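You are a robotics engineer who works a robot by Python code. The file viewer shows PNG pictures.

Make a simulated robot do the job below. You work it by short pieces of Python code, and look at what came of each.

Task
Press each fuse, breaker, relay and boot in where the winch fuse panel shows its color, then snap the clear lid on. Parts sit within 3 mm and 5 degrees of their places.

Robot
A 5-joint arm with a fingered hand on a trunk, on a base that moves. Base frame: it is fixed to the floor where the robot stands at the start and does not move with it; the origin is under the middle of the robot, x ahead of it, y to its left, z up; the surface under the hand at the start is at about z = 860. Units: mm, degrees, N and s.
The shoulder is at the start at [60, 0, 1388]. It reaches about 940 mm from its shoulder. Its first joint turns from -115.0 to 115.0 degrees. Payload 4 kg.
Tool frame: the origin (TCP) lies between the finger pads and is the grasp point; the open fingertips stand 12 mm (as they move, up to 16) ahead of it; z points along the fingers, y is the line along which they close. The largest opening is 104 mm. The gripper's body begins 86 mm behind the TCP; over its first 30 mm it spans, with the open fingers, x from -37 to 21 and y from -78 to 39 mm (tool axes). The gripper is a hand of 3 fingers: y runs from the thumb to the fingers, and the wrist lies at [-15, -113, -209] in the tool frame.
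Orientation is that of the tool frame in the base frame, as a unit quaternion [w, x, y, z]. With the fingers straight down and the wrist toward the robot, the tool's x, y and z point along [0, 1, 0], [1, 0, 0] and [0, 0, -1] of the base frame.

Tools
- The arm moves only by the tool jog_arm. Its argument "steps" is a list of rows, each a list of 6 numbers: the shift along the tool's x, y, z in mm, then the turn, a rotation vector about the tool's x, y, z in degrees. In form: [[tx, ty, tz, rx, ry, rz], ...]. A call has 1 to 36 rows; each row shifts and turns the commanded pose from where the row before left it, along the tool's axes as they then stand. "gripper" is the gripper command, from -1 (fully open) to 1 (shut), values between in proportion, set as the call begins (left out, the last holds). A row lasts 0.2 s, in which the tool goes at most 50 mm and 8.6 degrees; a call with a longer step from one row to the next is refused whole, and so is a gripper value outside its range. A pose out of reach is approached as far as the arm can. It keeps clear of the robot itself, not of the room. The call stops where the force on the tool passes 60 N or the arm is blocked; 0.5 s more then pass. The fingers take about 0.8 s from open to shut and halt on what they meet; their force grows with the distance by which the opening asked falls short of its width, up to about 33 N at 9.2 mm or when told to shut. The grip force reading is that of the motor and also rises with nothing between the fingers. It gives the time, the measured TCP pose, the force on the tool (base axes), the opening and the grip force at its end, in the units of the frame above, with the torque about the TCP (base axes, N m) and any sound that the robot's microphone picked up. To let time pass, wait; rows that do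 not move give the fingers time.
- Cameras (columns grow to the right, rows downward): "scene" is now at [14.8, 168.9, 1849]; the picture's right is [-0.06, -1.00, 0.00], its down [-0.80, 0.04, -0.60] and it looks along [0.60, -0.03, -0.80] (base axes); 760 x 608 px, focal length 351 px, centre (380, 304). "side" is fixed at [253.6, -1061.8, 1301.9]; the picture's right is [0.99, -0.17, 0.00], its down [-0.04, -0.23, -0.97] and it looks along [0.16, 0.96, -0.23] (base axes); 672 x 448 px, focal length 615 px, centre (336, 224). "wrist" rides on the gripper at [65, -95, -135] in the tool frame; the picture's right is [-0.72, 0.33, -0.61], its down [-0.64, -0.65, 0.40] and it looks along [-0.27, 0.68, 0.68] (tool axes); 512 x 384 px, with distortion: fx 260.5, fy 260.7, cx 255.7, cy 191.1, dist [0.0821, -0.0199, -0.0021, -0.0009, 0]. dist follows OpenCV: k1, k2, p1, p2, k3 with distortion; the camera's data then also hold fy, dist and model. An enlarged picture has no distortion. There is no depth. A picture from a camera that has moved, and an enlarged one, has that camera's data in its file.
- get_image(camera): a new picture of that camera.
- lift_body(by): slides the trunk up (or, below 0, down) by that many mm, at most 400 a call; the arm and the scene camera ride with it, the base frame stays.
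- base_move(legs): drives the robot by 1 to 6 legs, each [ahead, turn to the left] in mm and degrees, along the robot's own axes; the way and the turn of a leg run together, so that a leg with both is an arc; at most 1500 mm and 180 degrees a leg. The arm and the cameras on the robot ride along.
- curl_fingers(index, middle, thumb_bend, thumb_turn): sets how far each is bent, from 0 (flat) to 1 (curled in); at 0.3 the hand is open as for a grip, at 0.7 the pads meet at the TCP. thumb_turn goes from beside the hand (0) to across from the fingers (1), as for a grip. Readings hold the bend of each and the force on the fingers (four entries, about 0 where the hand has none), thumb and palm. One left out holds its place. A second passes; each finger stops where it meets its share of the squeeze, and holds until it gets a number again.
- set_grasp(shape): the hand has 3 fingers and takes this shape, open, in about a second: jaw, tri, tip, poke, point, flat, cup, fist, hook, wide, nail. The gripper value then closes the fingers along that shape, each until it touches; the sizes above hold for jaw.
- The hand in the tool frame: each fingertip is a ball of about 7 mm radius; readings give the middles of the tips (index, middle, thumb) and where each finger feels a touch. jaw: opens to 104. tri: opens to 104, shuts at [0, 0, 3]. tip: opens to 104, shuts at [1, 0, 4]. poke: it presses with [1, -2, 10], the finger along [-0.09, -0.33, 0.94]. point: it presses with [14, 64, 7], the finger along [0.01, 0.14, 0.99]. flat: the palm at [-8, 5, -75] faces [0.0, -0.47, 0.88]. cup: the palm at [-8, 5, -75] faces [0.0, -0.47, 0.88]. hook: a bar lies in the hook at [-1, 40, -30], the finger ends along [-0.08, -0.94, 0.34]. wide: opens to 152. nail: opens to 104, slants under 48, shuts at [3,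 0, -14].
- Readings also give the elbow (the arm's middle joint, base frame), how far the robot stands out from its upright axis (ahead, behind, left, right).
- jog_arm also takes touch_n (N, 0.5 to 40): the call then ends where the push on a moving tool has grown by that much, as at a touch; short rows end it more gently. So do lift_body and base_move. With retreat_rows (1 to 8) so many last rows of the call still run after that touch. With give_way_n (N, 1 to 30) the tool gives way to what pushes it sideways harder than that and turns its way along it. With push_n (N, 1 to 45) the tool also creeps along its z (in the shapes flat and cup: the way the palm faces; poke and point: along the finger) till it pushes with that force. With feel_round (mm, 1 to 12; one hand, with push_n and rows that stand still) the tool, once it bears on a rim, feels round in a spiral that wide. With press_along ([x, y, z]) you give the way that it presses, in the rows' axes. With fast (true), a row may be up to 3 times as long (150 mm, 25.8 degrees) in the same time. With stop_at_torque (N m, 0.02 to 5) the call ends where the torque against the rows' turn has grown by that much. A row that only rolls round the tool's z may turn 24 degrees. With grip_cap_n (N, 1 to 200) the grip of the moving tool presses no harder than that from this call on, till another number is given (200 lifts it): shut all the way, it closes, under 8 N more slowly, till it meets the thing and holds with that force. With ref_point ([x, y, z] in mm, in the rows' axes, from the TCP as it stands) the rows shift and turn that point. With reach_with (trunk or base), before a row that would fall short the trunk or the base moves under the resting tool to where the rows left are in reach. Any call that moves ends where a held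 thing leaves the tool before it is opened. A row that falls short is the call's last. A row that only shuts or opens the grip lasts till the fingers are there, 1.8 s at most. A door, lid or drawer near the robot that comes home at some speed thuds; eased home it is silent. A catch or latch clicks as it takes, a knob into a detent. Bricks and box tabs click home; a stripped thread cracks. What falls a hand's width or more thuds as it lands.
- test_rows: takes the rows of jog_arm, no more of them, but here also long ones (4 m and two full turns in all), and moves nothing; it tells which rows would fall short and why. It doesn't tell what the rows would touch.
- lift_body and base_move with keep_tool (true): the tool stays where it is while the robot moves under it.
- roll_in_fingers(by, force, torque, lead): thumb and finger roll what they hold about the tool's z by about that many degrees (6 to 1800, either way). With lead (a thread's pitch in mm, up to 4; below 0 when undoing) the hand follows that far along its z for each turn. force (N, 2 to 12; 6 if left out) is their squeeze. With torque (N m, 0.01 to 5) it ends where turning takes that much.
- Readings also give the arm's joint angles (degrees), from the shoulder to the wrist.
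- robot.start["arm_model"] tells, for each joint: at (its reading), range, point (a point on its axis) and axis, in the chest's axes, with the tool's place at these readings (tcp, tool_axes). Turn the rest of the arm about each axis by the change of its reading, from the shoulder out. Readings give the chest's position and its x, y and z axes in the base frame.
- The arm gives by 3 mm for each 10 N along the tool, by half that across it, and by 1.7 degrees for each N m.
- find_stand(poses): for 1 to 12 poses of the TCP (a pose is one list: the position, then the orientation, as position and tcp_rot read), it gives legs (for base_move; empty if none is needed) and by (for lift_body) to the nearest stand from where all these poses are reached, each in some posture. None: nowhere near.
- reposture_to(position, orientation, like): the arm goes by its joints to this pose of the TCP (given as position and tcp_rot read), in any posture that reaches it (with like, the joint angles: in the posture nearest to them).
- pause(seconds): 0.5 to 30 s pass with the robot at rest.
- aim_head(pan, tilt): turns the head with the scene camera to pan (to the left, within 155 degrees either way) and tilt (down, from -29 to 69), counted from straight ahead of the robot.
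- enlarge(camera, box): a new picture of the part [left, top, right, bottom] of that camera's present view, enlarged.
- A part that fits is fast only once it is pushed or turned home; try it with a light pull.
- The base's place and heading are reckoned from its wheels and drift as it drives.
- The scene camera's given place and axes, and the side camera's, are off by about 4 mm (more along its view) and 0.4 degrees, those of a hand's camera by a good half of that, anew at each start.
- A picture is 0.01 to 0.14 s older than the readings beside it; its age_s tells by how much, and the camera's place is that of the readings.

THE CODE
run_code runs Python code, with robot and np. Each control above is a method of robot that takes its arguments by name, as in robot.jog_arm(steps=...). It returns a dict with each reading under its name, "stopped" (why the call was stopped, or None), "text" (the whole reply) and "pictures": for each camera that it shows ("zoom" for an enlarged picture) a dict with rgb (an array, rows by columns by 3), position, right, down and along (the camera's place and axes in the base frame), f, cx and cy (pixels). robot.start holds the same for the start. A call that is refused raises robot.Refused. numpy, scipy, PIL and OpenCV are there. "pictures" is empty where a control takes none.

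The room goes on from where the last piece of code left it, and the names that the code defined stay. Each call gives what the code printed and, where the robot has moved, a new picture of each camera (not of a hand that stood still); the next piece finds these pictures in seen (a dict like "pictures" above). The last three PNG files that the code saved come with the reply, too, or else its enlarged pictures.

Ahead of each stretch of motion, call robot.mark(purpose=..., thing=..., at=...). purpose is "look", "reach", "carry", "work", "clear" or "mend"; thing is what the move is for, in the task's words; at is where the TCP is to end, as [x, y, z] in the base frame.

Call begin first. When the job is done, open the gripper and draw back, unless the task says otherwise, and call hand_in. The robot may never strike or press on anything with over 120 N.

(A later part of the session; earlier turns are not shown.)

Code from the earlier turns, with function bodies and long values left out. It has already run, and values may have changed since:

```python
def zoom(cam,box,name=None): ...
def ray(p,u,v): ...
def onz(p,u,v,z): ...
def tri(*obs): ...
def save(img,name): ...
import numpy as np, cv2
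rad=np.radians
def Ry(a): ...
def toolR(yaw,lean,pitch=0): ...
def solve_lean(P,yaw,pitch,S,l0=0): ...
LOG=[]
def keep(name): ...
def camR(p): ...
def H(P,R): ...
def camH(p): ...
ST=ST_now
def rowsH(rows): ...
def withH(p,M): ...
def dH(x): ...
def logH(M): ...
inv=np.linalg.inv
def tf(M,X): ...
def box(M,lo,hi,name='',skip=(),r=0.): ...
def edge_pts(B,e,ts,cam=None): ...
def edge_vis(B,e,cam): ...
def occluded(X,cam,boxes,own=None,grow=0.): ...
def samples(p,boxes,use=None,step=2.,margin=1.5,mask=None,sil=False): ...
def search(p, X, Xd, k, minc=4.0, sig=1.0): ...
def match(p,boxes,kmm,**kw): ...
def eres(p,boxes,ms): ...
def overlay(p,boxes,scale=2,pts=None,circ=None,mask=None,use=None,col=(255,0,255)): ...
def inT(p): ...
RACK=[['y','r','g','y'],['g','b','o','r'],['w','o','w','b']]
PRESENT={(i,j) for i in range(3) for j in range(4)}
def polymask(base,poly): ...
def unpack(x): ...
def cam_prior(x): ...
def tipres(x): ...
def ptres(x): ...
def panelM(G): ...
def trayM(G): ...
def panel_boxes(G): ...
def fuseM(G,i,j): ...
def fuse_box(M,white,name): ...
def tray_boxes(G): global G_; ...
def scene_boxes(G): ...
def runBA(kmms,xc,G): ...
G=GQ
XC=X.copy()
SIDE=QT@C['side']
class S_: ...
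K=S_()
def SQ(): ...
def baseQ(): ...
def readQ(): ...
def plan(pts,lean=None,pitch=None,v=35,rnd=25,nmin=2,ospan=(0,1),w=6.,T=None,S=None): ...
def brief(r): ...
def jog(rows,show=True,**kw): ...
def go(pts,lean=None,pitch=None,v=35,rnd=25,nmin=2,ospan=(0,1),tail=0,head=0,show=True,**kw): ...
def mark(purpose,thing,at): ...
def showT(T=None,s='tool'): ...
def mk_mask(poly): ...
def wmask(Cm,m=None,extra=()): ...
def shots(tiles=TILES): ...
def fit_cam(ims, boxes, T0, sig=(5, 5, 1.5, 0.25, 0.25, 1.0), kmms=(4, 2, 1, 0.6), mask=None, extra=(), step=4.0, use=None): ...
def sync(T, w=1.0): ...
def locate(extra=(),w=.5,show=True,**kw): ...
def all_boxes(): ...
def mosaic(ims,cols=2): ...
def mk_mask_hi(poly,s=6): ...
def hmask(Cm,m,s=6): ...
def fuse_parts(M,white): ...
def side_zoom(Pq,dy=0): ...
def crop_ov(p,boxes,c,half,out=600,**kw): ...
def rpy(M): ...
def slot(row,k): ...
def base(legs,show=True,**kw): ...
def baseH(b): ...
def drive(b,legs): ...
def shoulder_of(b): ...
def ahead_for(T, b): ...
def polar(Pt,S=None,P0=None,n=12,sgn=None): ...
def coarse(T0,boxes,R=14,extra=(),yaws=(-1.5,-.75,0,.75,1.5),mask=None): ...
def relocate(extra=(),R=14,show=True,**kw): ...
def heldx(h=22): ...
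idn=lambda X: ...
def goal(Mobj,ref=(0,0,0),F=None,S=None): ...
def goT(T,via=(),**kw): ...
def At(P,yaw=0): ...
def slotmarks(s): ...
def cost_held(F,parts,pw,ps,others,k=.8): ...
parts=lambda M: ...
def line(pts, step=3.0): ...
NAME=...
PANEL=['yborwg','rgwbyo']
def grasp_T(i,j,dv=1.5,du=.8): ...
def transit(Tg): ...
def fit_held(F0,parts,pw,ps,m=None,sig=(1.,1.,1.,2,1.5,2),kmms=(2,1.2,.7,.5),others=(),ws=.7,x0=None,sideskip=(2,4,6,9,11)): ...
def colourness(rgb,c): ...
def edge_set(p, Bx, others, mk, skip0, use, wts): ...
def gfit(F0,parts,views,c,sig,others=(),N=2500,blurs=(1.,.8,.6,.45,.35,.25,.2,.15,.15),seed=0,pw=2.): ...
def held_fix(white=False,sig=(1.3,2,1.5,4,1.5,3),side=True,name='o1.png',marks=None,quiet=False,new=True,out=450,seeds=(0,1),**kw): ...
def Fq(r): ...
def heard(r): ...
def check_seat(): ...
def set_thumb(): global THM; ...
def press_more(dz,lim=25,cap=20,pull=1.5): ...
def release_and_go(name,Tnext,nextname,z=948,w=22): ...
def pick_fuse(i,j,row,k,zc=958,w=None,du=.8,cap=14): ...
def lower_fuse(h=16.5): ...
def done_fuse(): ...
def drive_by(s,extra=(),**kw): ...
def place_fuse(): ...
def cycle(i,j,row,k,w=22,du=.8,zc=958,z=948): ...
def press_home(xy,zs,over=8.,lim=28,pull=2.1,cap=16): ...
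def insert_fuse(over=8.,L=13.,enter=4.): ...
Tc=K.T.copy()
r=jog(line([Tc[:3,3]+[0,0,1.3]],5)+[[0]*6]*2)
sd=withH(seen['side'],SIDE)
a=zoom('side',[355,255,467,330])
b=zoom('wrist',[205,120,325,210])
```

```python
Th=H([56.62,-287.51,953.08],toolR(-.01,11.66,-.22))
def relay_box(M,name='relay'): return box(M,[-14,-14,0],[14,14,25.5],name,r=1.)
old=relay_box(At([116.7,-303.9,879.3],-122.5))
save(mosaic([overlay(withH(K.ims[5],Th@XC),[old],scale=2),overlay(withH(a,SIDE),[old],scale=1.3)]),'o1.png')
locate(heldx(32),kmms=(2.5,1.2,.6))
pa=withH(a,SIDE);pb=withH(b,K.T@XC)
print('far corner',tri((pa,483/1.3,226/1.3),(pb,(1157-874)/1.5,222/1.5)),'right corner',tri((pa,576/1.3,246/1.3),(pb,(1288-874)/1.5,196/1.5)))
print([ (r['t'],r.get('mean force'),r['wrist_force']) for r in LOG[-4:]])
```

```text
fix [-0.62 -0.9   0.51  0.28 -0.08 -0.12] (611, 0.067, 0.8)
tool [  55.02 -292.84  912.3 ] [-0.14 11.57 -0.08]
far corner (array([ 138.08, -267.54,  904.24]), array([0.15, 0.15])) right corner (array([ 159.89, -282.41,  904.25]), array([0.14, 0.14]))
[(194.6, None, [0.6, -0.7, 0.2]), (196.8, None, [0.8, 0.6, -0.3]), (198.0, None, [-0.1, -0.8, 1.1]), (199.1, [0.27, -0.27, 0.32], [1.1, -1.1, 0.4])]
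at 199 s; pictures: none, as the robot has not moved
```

View /workdir/runs/start0/o1.png

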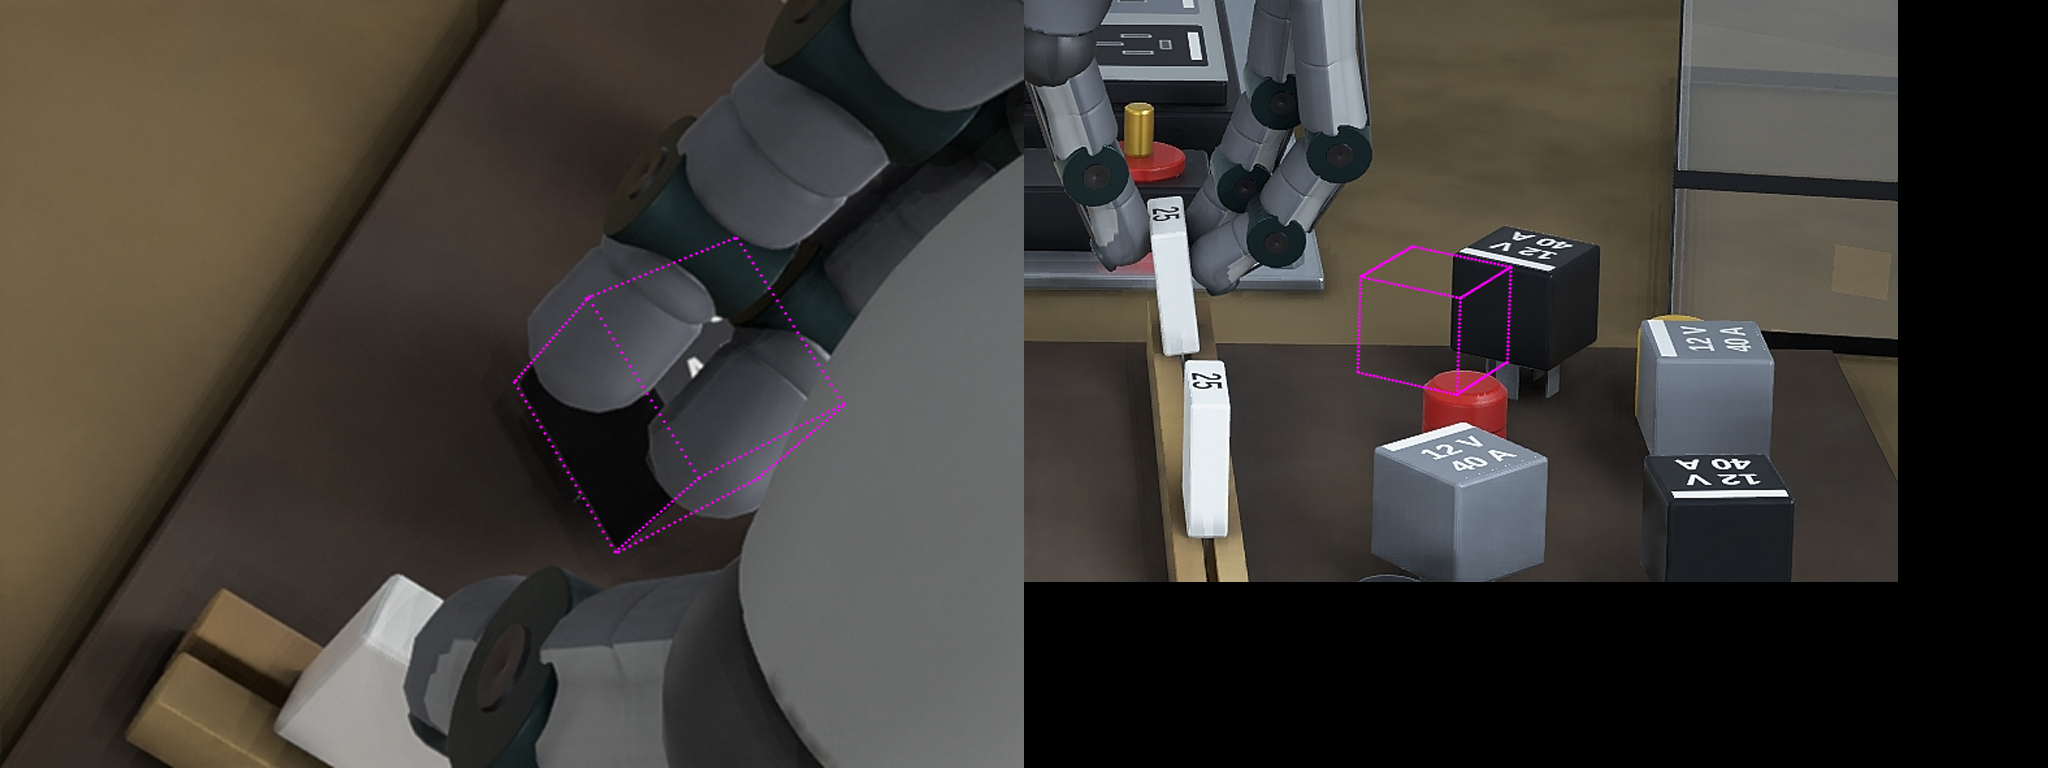

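```python
def lift_and_carry(i,j,zc,cap=14):
    white=K.white;nm=K.nm
    K.F=inv(K.T)@fuseM(G,i,j);PRESENT.discard((i,j));hx=32 if white else 22
    set_thumb();held_fix(white,name=None,seeds=(0,),sig=(1.2,1,.6,1.5,2.5,1.5))
    Tg=At(K.sl)@inv(K.F);Tg[2,3]=zc;Tn,s,b1=transit(Tg);assert b1[1]<-85
    p0=K.T[:3,3].copy();mark('carry',nm,Tg[:3,3])
    goT(Tn,via=[[p0[0],p0[1],zc-6]],v=22,rnd=18,head=1,ospan=(.3,1))
    assert ST['finger_force']>cap*.7 and ST['finger forces'][4]>3
    locate(heldx(hx),kmms=(2.5,1.2,.6),show=False);set_thumb();held_fix(white,name='o3.png',seeds=(0,))
    Tg=At(K.sl)@inv(K.F);Tg[2,3]=zc;s2=ahead_for(Tg,baseQ());print('drive',s,s2);s=s+np.clip(.6*(s2-s),-45,25);assert baseQ()[1]+s<-85
    drive_by(s,heldx(hx));set_thumb();held_fix(white,name='o2.png',sig=(1,1.2,1,2.5,1.2,2.5))
lift_and_carry(2,0,968)
```

```text
held [-4.06  0.21  0.57 -0.1  -6.89 -0.46] [0.8  1.23] 240 base [  54.19 -292.79  883.25] tip [  55.75 -292.82  870.34] rpy [-0.1  -6.89 -0.46] 2nd [0. 0. 0. 0. 0. 0.]
t 201.1 read [   4.36 -268.98  968.4 ] [ 0.47 11.55  7.  ] F [-0.95 -0.33  0.4 ] w 4.1 ff 14.0 stop None ['touch: [[4.7, 3.7, 4.1], [-10.8, 2.7, 4.6], [0.5, -5.2, 1.5]]']
held [ 1.47 -0.34  0.44 -0.3   5.63 -3.35] [0.84 0.93] 238 base [  -1.06 -270.72  940.06] tip [  -2.34 -270.79  927.12] rpy [-0.46  5.68 -3.19] 2nd [0. 0. 0. 0. 0. 0.]
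drive 288.9757790392837 280.84354165240984
drove [284.1  283.24 287.05] base [-487.84 -237.36   89.51] []
tool [  6.09  16.74 968.7 ] [ 0.88 11.63  6.96]
held [ 0.04 -0.02 -0.05  0.11  0.03  0.21] [0.62 0.74] 198 base [  0.64  16.37 940.48] tip [ -0.67  16.34 927.54] rpy [-0.26  5.8  -2.59] 2nd [-0.01 -0.02  0.02  0.07 -0.    0.07]
at 203 s; pictures: scene, wrist, side, o3.png, o2.png
```

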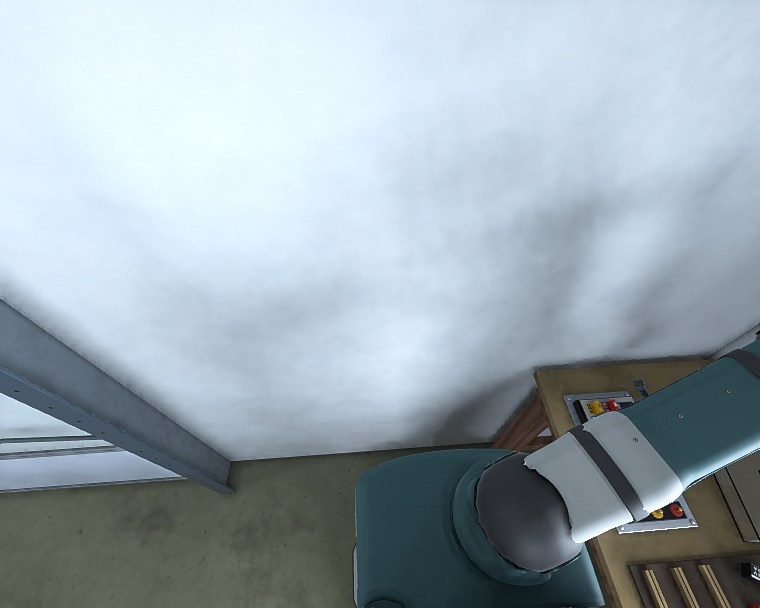

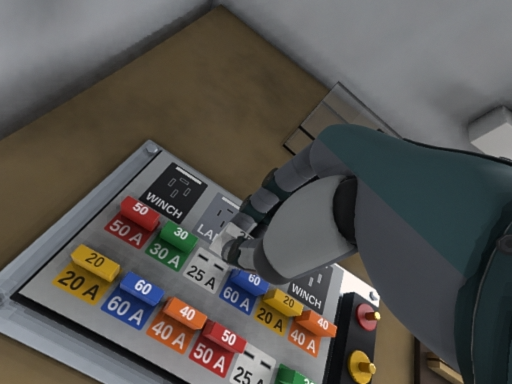

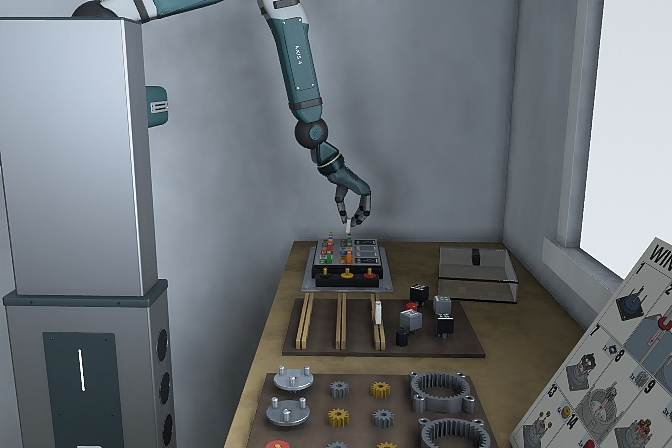

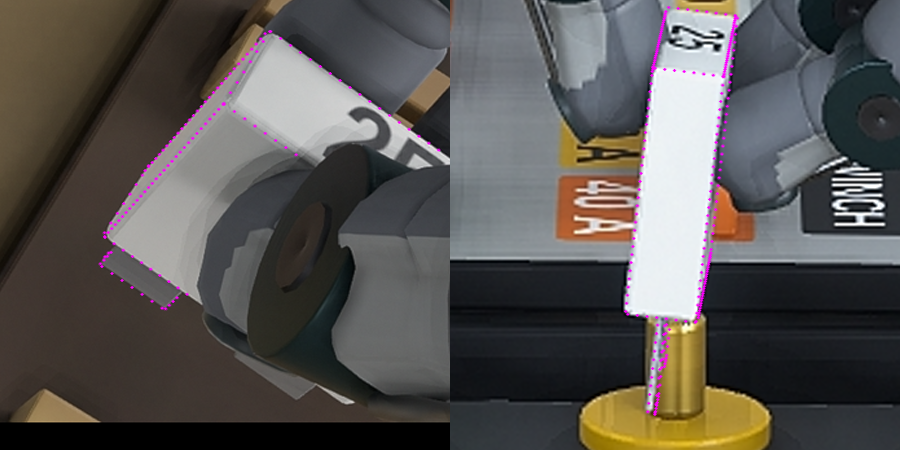

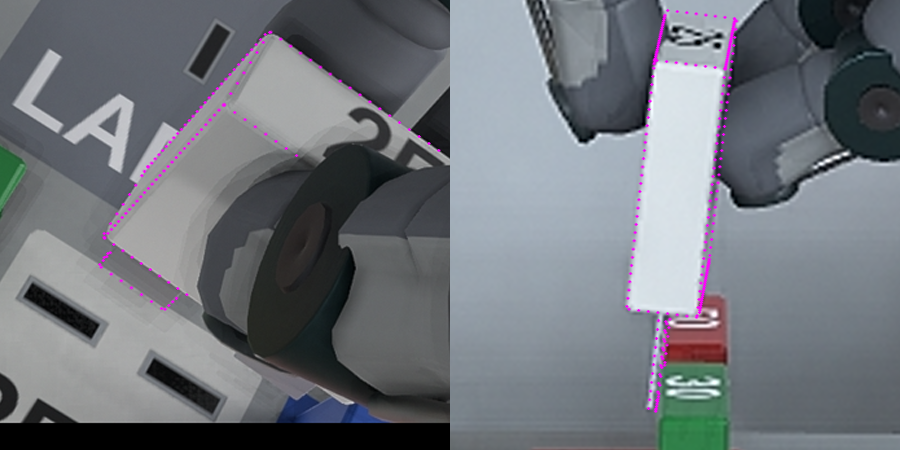

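```python
Tg=goal(At(K.sl+[.1,0,16.5]),(0,0,-13));e=rpy(Tg@K.F);print(e,ahead_for(At(K.sl)@inv(K.F),baseQ()))
if np.abs(e).max()<2: place_fuse()
```

```text
[-0.03 -0.01 -0.02] -0.5937027149804184
planned rpy [-0.03 -0.01 -0.02]
t 204.1 read [  5.51  17.01 941.8 ] [ 3.43 11.56  1.12] F [-0.06 -1.04 -0.3 ] w 5.0 ff 14.2 stop None ['touch: [[5.4, 4.2, 2.9], [-11.9, 3.2, 3.7], [-0.2, -5.5, 1.4]]']
held [-0.18  0.02  0.02  1.23 -0.43  0.51] [0.67 0.83] 180 base [  3.98  18.44 911.44] tip [  4.07  18.69 898.44] rpy [ 1.07 -0.41  0.54] 2nd [-0.    0.    0.   -0.01 -0.   -0.01]
t 205.3 read [  5.59  19.44 936.8 ] [ 3.55 11.64  1.04] F [ 0.53 -0.08  1.5 ] w 5.1 ff 14.2 stop None ['touch: [[5.7, 3.5, 3.2], [-10.7, 3.1, 4.2], [-1.0, -5.7, 2.0]]']
t 207.2 read [  6.6   18.66 924.2 ] [ 3.59 11.67  0.71] F [-0.81  2.07 13.7 ] w 5.2 ff 16.3 stop None ['mean force: [-0.66, 1.76, 13.13]', 'touch: [[5.2, 3.9, 3.2], [-10.0, 3.3, 3.1], [-0.6, -6.4, 2.8]]', 'heard: snap']
!! reading differs from reckoning by 7.847799473362122
t 208.1 read [  6.79  17.88 924.3 ] [ 3.46 11.39  1.11] F [ 0.84  2.06 -3.1 ] w 4.2 ff 15.6 stop None ['mean force: [0.44, 2.21, -2.64]', 'touch: [[4.7, 3.6, 3.0], [-11.2, 3.3, 3.6], [0.2, -5.8, 3.0]]']
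!! reading differs from reckoning by 8.971649779419241
pressed [-1.06  1.55 13.13] pulled [-0.1   2.25 -2.64] []
held [ 0.03  0.25 -0.26 -0.89  0.02 -0.68] [0.66 0.91] 152 base [  4.21  17.85 895.76] tip [  4.31  17.88 882.76] rpy [ 0.14 -0.43 -0.17] 2nd [0. 0. 0. 0. 0. 0.]
seat error [ 0.21 -0.15 -0.05]
RESULT True True
at 208 s; pictures: scene, wrist, side, o1.png, o3.png
```

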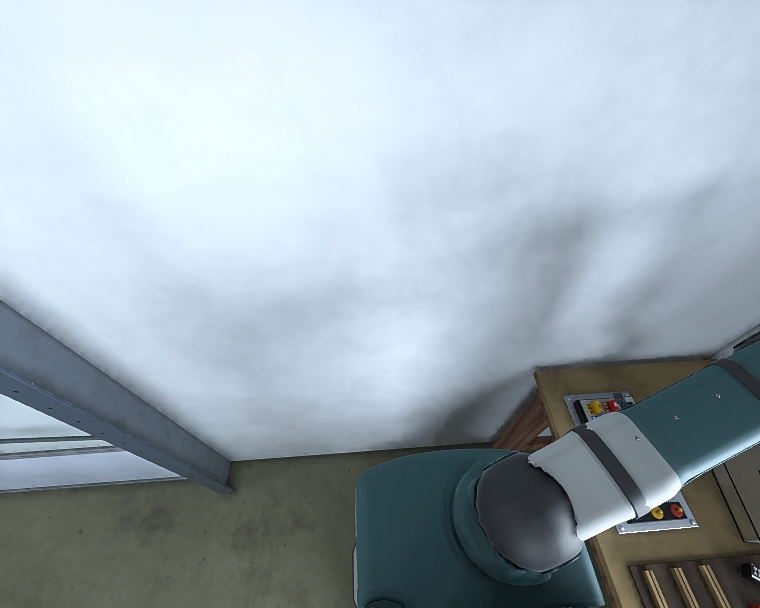

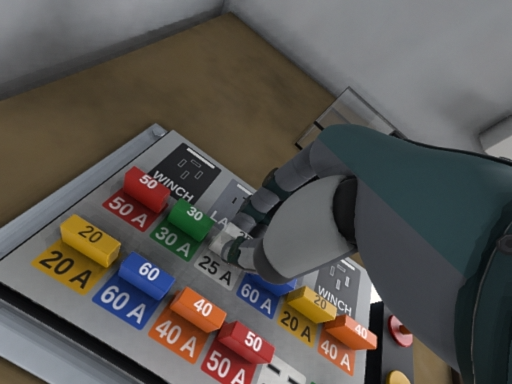

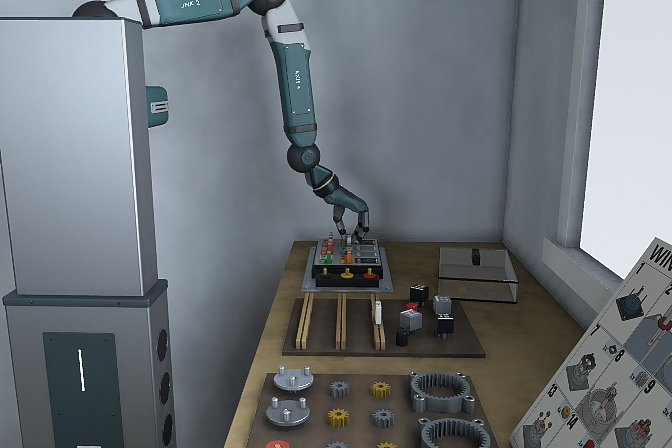

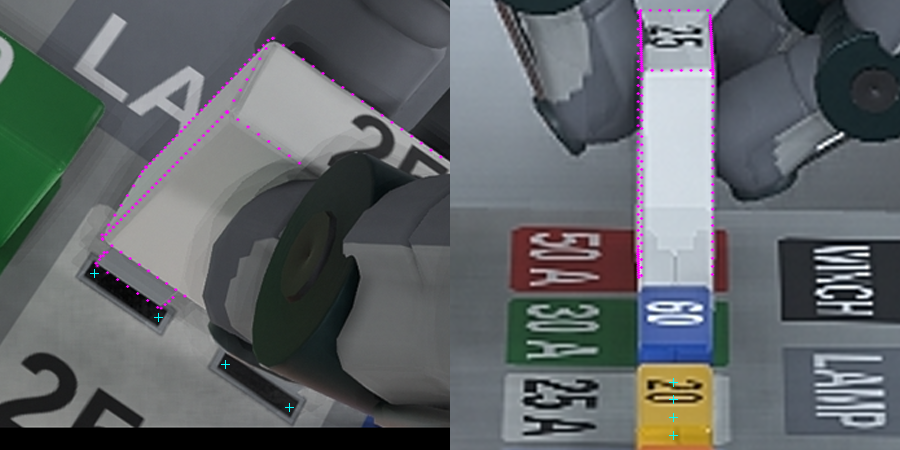

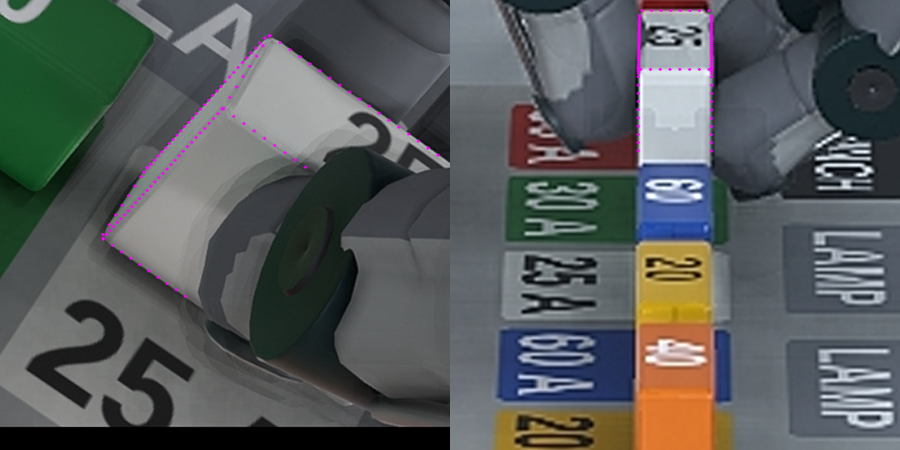

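```python
done_fuse();release_and_go(K.nm,grasp_T(2,2,dv=1.5,du=1.),NAME['w'],w=18,z=955)
zs=zoom('side',[380,275,492,350]);zw=zoom('wrist',[150,110,350,260]);zw2=zoom('wrist',[200,200,360,320])
def relay_box(M,name='relay'): return box(M,[-14,-14,0],[14,14,25],name,r=1.)
REL={'blackA':At([141.1,-286.6,879.3],-124.3),'greyA':At([177.7,-349.4,879.3],180),'greyB':At([111,-425.6,879.3],126),'blackB':At([166.3,-438.6,879.3],-87)}
Bx=[relay_box(M) for M in REL.values()]
save(overlay(withH(zs,SIDE),Bx),'o1.png');save(mosaic([overlay(withH(p,K.T@XC),Bx,scale=1.5) for p in(zw,zw2)]),'o2.png')
```

```text
t 210.2 read [ 57.81  -2.37 955.9 ] [-0.06 11.67  0.18] F [ 0.56  0.65 -0.6 ] w 18.2 ff 0.0 stop None []
drove [-404.01 -402.8  -407.56] base [-490.87 -639.28   88.97] []
tool [  55.63 -410.86  955.82] [-0.5  11.76 -0.14]
at 213 s; pictures: scene, wrist, side, o1.png, o2.png
```

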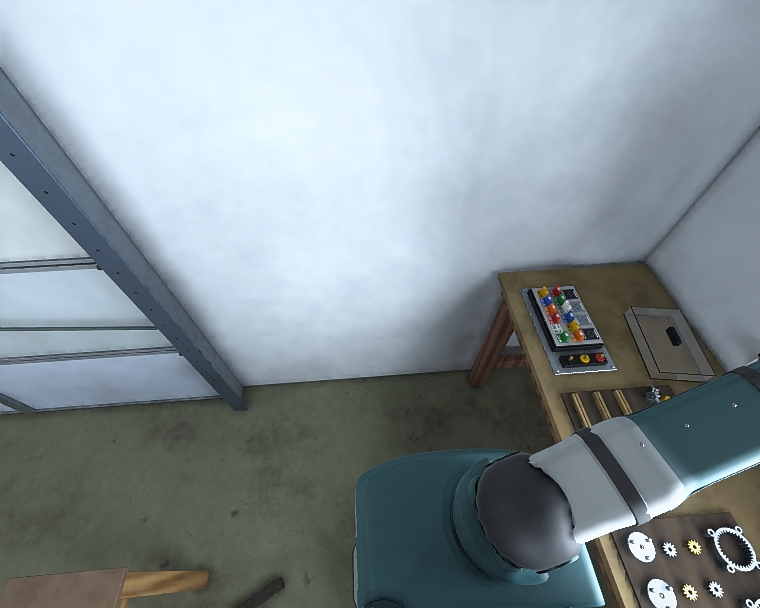

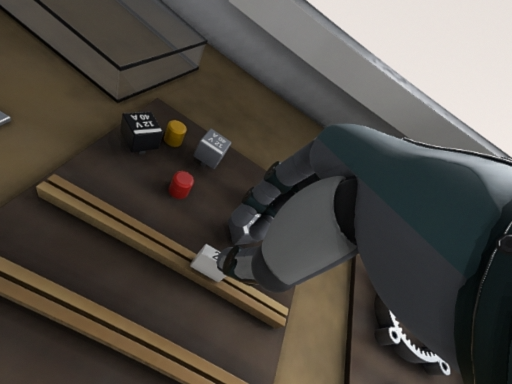

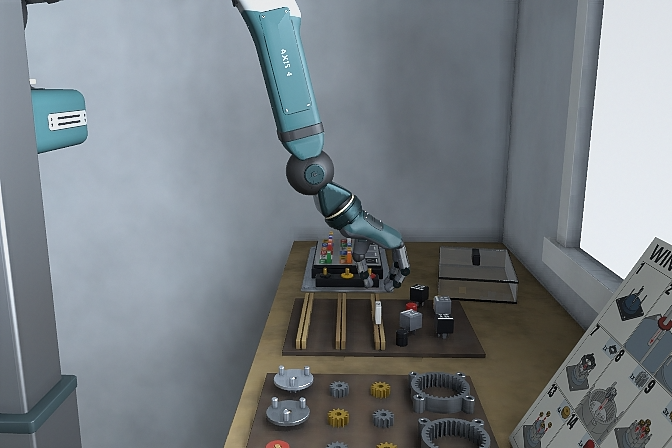

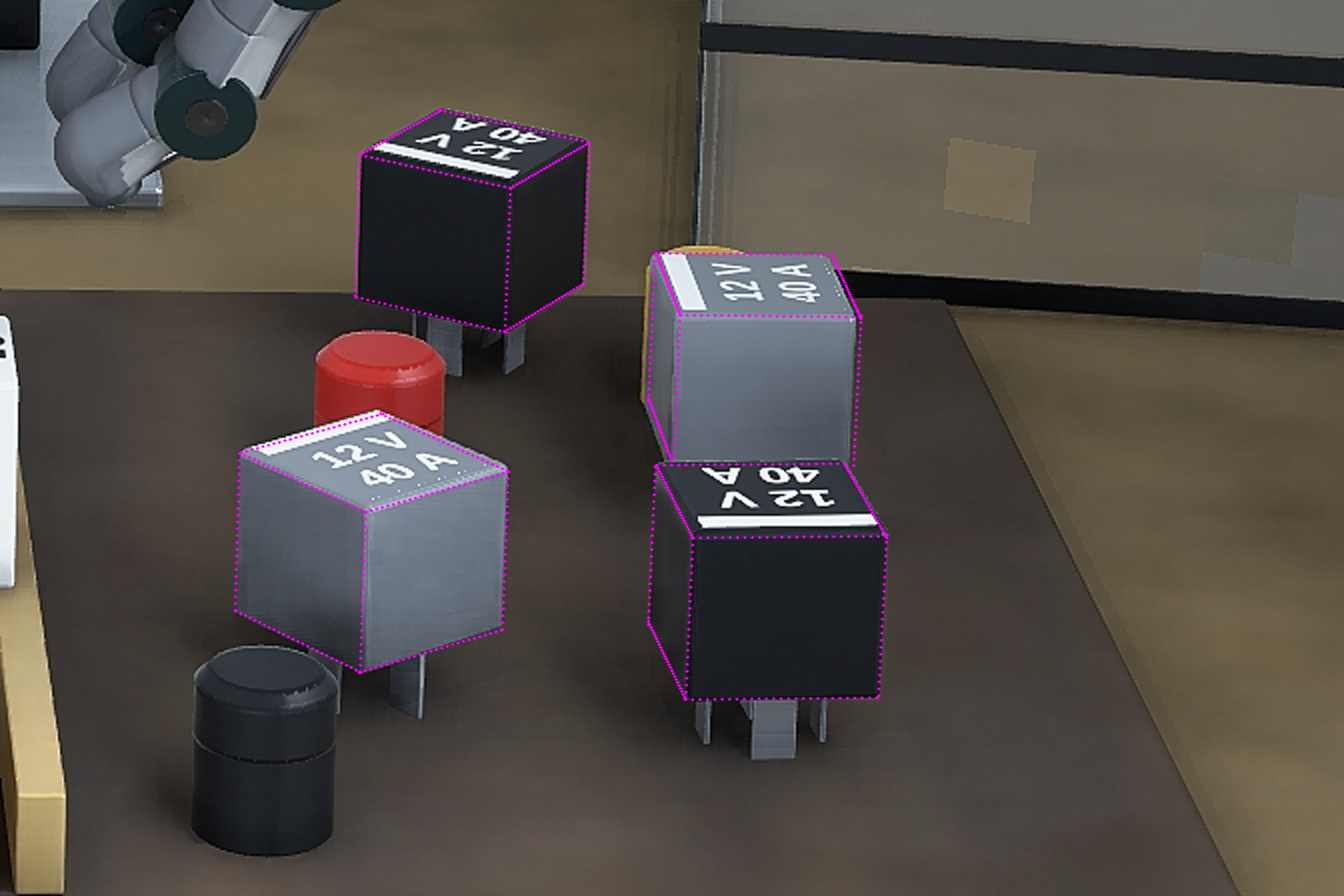

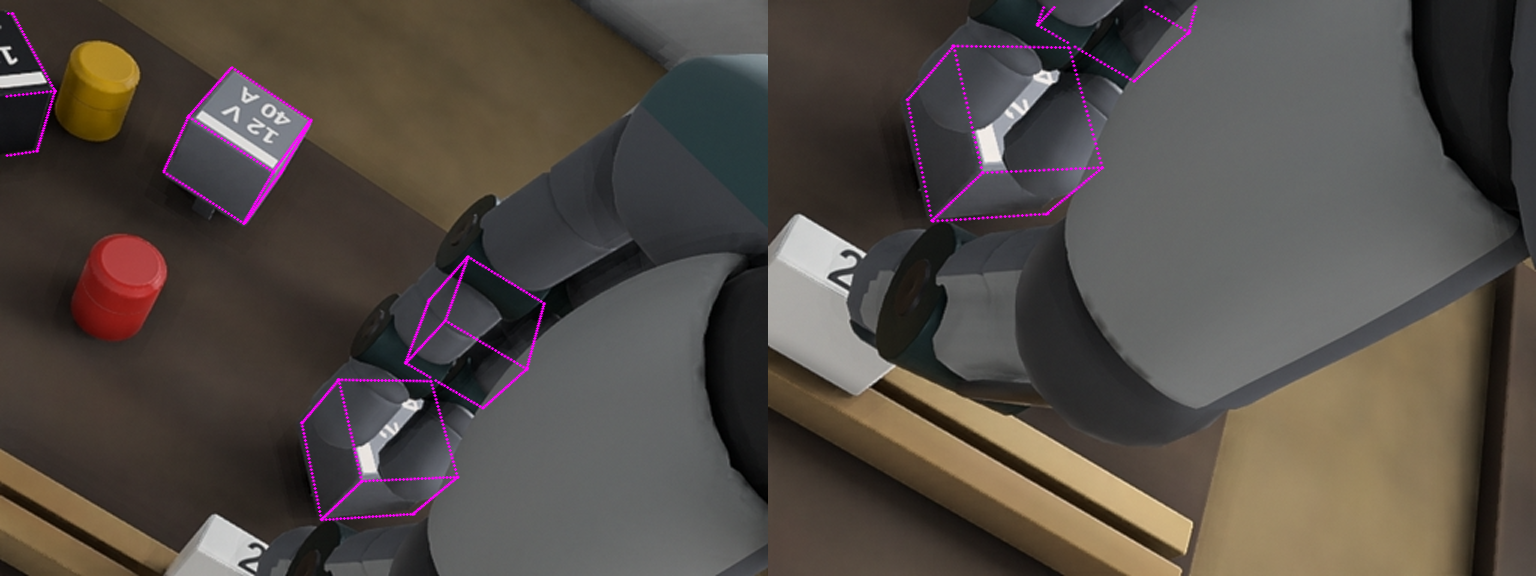

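```python
def pick_fuse2(i,j,row,k,zc,du=1.2,dv=1.5,cap=14):
    c=RACK[i][j];assert PANEL[row][k]==c;white=c=='w';nm=NAME[c];K.white=white;K.nm=nm;K.sl=slot(row,k);K.c=c;hx=32 if white else 22
    g=grasp_T(i,j,du=du,dv=dv)[:3,3];l=solve_lean(g,0,0,SQ(),11)
    mark('reach',nm,g);go([g+[0,0,22],g],lean=l,pitch=0,v=18,rnd=10)
    assert abs(np.linalg.norm(ST['wrist_force']))<3.5 and max(ST['finger forces'])<1,'touched something'
    r=jog([[0]*6],gripper=1,grip_cap_n=cap);print(r['finger forces'],r['fingertips'])
    assert r['finger_force']>cap*.7 and r['finger forces'][4]>1.5,'no grip'
    locate(w=.5,kmms=(2.5,1.2,.6),show=False)
    K.F=inv(K.T)@fuseM(G,i,j);PRESENT.discard((i,j));K.F=K.F@H([-1.8-K.F[1,3],0,.4],Ry(rad(.3)))
    Tg=At(K.sl)@inv(K.F);Tg[2,3]=zc;Tn,s,b1=transit(Tg);assert b1[1]<-85
    p0=K.T[:3,3].copy();mark('carry',nm,Tg[:3,3])
    goT(Tn,via=[[p0[0],p0[1],zc-6]],v=22,rnd=18,head=int(r['finger forces'][4]<9))
    assert ST['finger_force']>cap*.7 and ST['finger forces'][4]>3
    locate(heldx(hx),kmms=(2.5,1.2,.6),show=False);set_thumb();held_fix(white,name='o3.png',seeds=(0,))
    Tg=At(K.sl)@inv(K.F);Tg[2,3]=zc;s2=ahead_for(Tg,baseQ());print('drive',s,s2);s=s+np.clip(.6*(s2-s),-45,25);assert baseQ()[1]+s<-85
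    drive_by(s,heldx(hx));set_thumb();held_fix(white,name='o2.png',sig=(1,1.2,1,2.5,1.2,2.5))
p=withH(seen['scene'],inv(K.WQ)@camH(seen['scene']))
print('floor things',[onz(p,u,v,0) for u,v in[(283,580),(235,606),(208,580),(243,408)]])
pick_fuse2(2,2,0,4,968)
Tg=goal(At(K.sl+[.1,0,16.5]),(0,0,-13));print(rpy(Tg@K.F))
```

```text
floor things [array([-1063.88,  -629.41,     0.  ]), array([-1247.87,  -697.93,     0.  ]), array([-1373.72,  -606.67,     0.  ]), array([-1346.71,   122.68,     0.  ])]
t 214.3 read [  54.68 -406.56  910.4 ] [-0.17 11.55 -0.15] F [-0.17 -0.14  0.2 ] w 18.2 ff 0.1 stop None []
t 215.5 read [  56.82 -406.04  911.5 ] [-0.17 11.55 -0.15] F [ 1.02 -0.37  0.1 ] w 4.3 ff 14.2 stop None ['mean force: [0.43, -0.18, 0.33]', 'touch: [[6.9, 2.6, 4.7], [-10.7, 3.2, 4.3], [0.0, -5.8, 1.7]]']
[9.8, 4.0, 0.1, 0.0, 12.9, 0.0] [[7.3, 6.7, 3.9], [-11.8, 9.0, 3.7], [-0.3, -10.3, 3.2]]
t 218.0 read [ -47.5  -438.83  969.1 ] [-0.25 11.4  -0.32] F [ 0.34 -0.54 -0.1 ] w 3.8 ff 14.0 stop None ['touch: [[5.7, 3.4, 4.1], [-11.9, 4.5, 4.1], [-0.2, -6.0, 2.9]]']
held [-1.08 -0.17  0.61 -1.22 -2.09  3.25] [0.85 0.97] 248 base [ -48.89 -441.98  940.76] tip [ -48.42 -442.25  927.77] rpy [-1.24 -2.02  3.14] 2nd [0. 0. 0. 0. 0. 0.]
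drive 385.68749317168414 393.37229205635975
drove [390.3  389.13 387.6 ] base [-484.33 -252.67   89.06] []
tool [-40.67 -51.75 968.03] [-0.25 11.52 -0.26]
held [ 0.24  0.16  0.1   0.18  1.99 -0.8 ] [0.78 0.89] 212 base [-43.14 -54.15 940.77] tip [-43.14 -54.38 927.77] rpy [-1.04  0.02  2.32] 2nd [-0.    0.    0.   -0.   -0.01  0.  ]
[0.4  0.1  0.31]
at 220 s; pictures: scene, wrist, side, o3.png, o2.png
```

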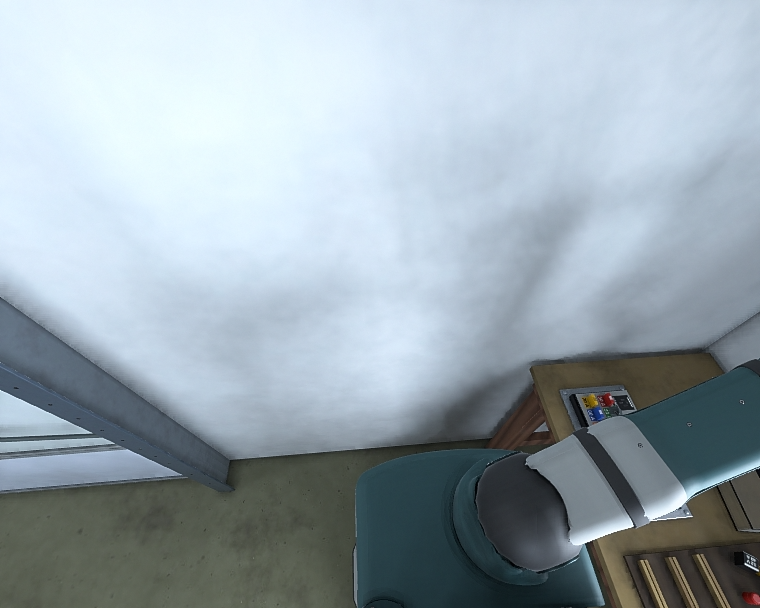

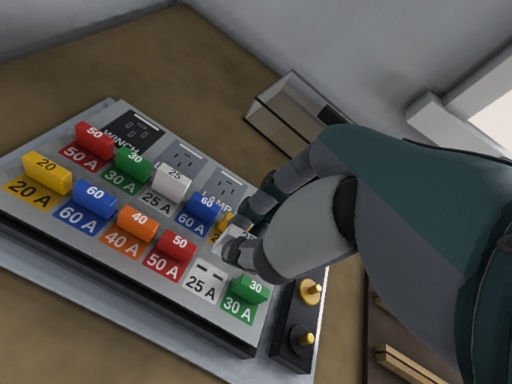

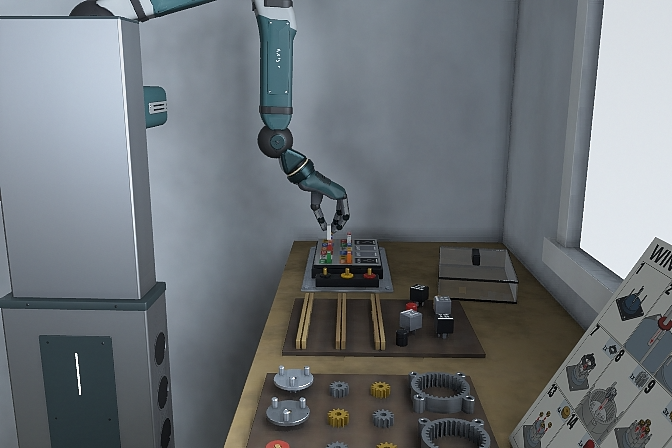

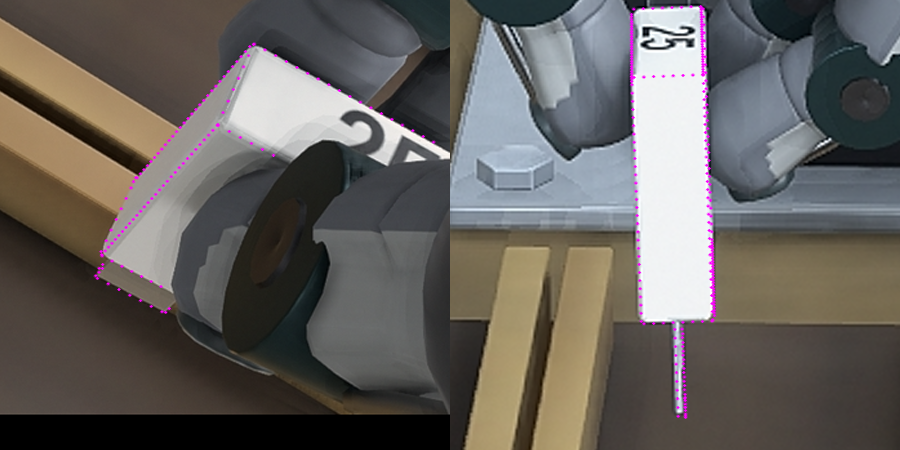

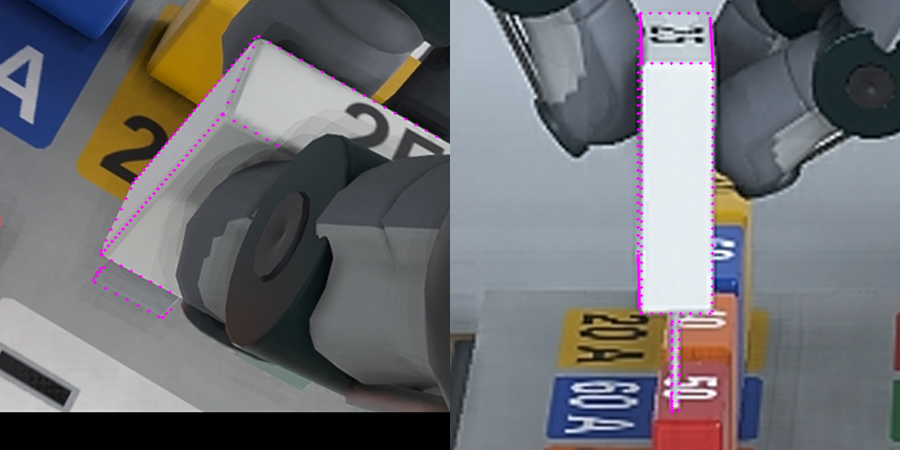

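```python
place_fuse()
```

```text
planned rpy [0.4  0.1  0.31]
t 221.6 read [-39.96 -50.86 940.6 ] [-2.06 12.74 -0.25] F [ 1.14  0.39 -0.1 ] w 3.8 ff 14.3 stop None ['touch: [[5.5, 3.5, 4.0], [-11.9, 3.8, 3.9], [0.1, -4.4, 3.7]]']
held [ 0.19 -0.12 -0.13  0.39  0.06  0.93] [0.77 0.96] 229 base [-41.36 -53.03 912.08] tip [-41.39 -52.87 899.08] rpy [0.7  0.12 1.44] 2nd [ 0.  0. -0. -0. -0.  0.]
t 222.7 read [-38.93 -52.86 934.3 ] [-2.06 12.74 -0.25] F [-0.19  0.36  1.7 ] w 3.8 ff 14.0 stop None ['touch: [[6.1, 3.8, 3.9], [-11.7, 3.5, 4.1], [1.1, -5.3, 3.4]]']
t 224.6 read [-39.51 -53.41 921.1 ] [-2.22 12.75 -0.81] F [ 0.41 -1.24 16.5 ] w 3.7 ff 16.3 stop None ['mean force: [-0.09, -0.99, 16.58]', 'touch: [[7.3, 3.0, 4.0], [-10.4, 3.6, 3.9], [1.8, -6.5, 3.1]]', 'heard: snap']
!! reading differs from reckoning by 5.915192038716895
t 225.7 read [-38.9 -54.6 924.2] [-2.21 12.56 -0.1 ] F [ 0.68  0.58 -7.4 ] w 3.3 ff 15.9 stop None ['mean force: [0.8, -0.32, -6.17]', 'touch: [[8.0, 3.2, 3.9], [-10.7, 4.5, 4.4], [2.1, -5.6, 3.4]]']
!! reading differs from reckoning by 9.780615647522591
pressed [ 0.15 -0.98 16.58] pulled [ 0.85 -0.12 -6.17] []
held [-0.45  1.31 -0.17 -0.38 -0.79 -1.04] [0.8 0.9] 171 base [-41.87 -54.04 895.77] tip [-41.72 -54.01 882.77] rpy [ 0.13 -0.68  0.29] 2nd [0. 0. 0. 0. 0. 0.]
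seat error [ 0.13 -0.04 -0.04]
RESULT True True
at 226 s; pictures: scene, wrist, side, o1.png, o3.png
```

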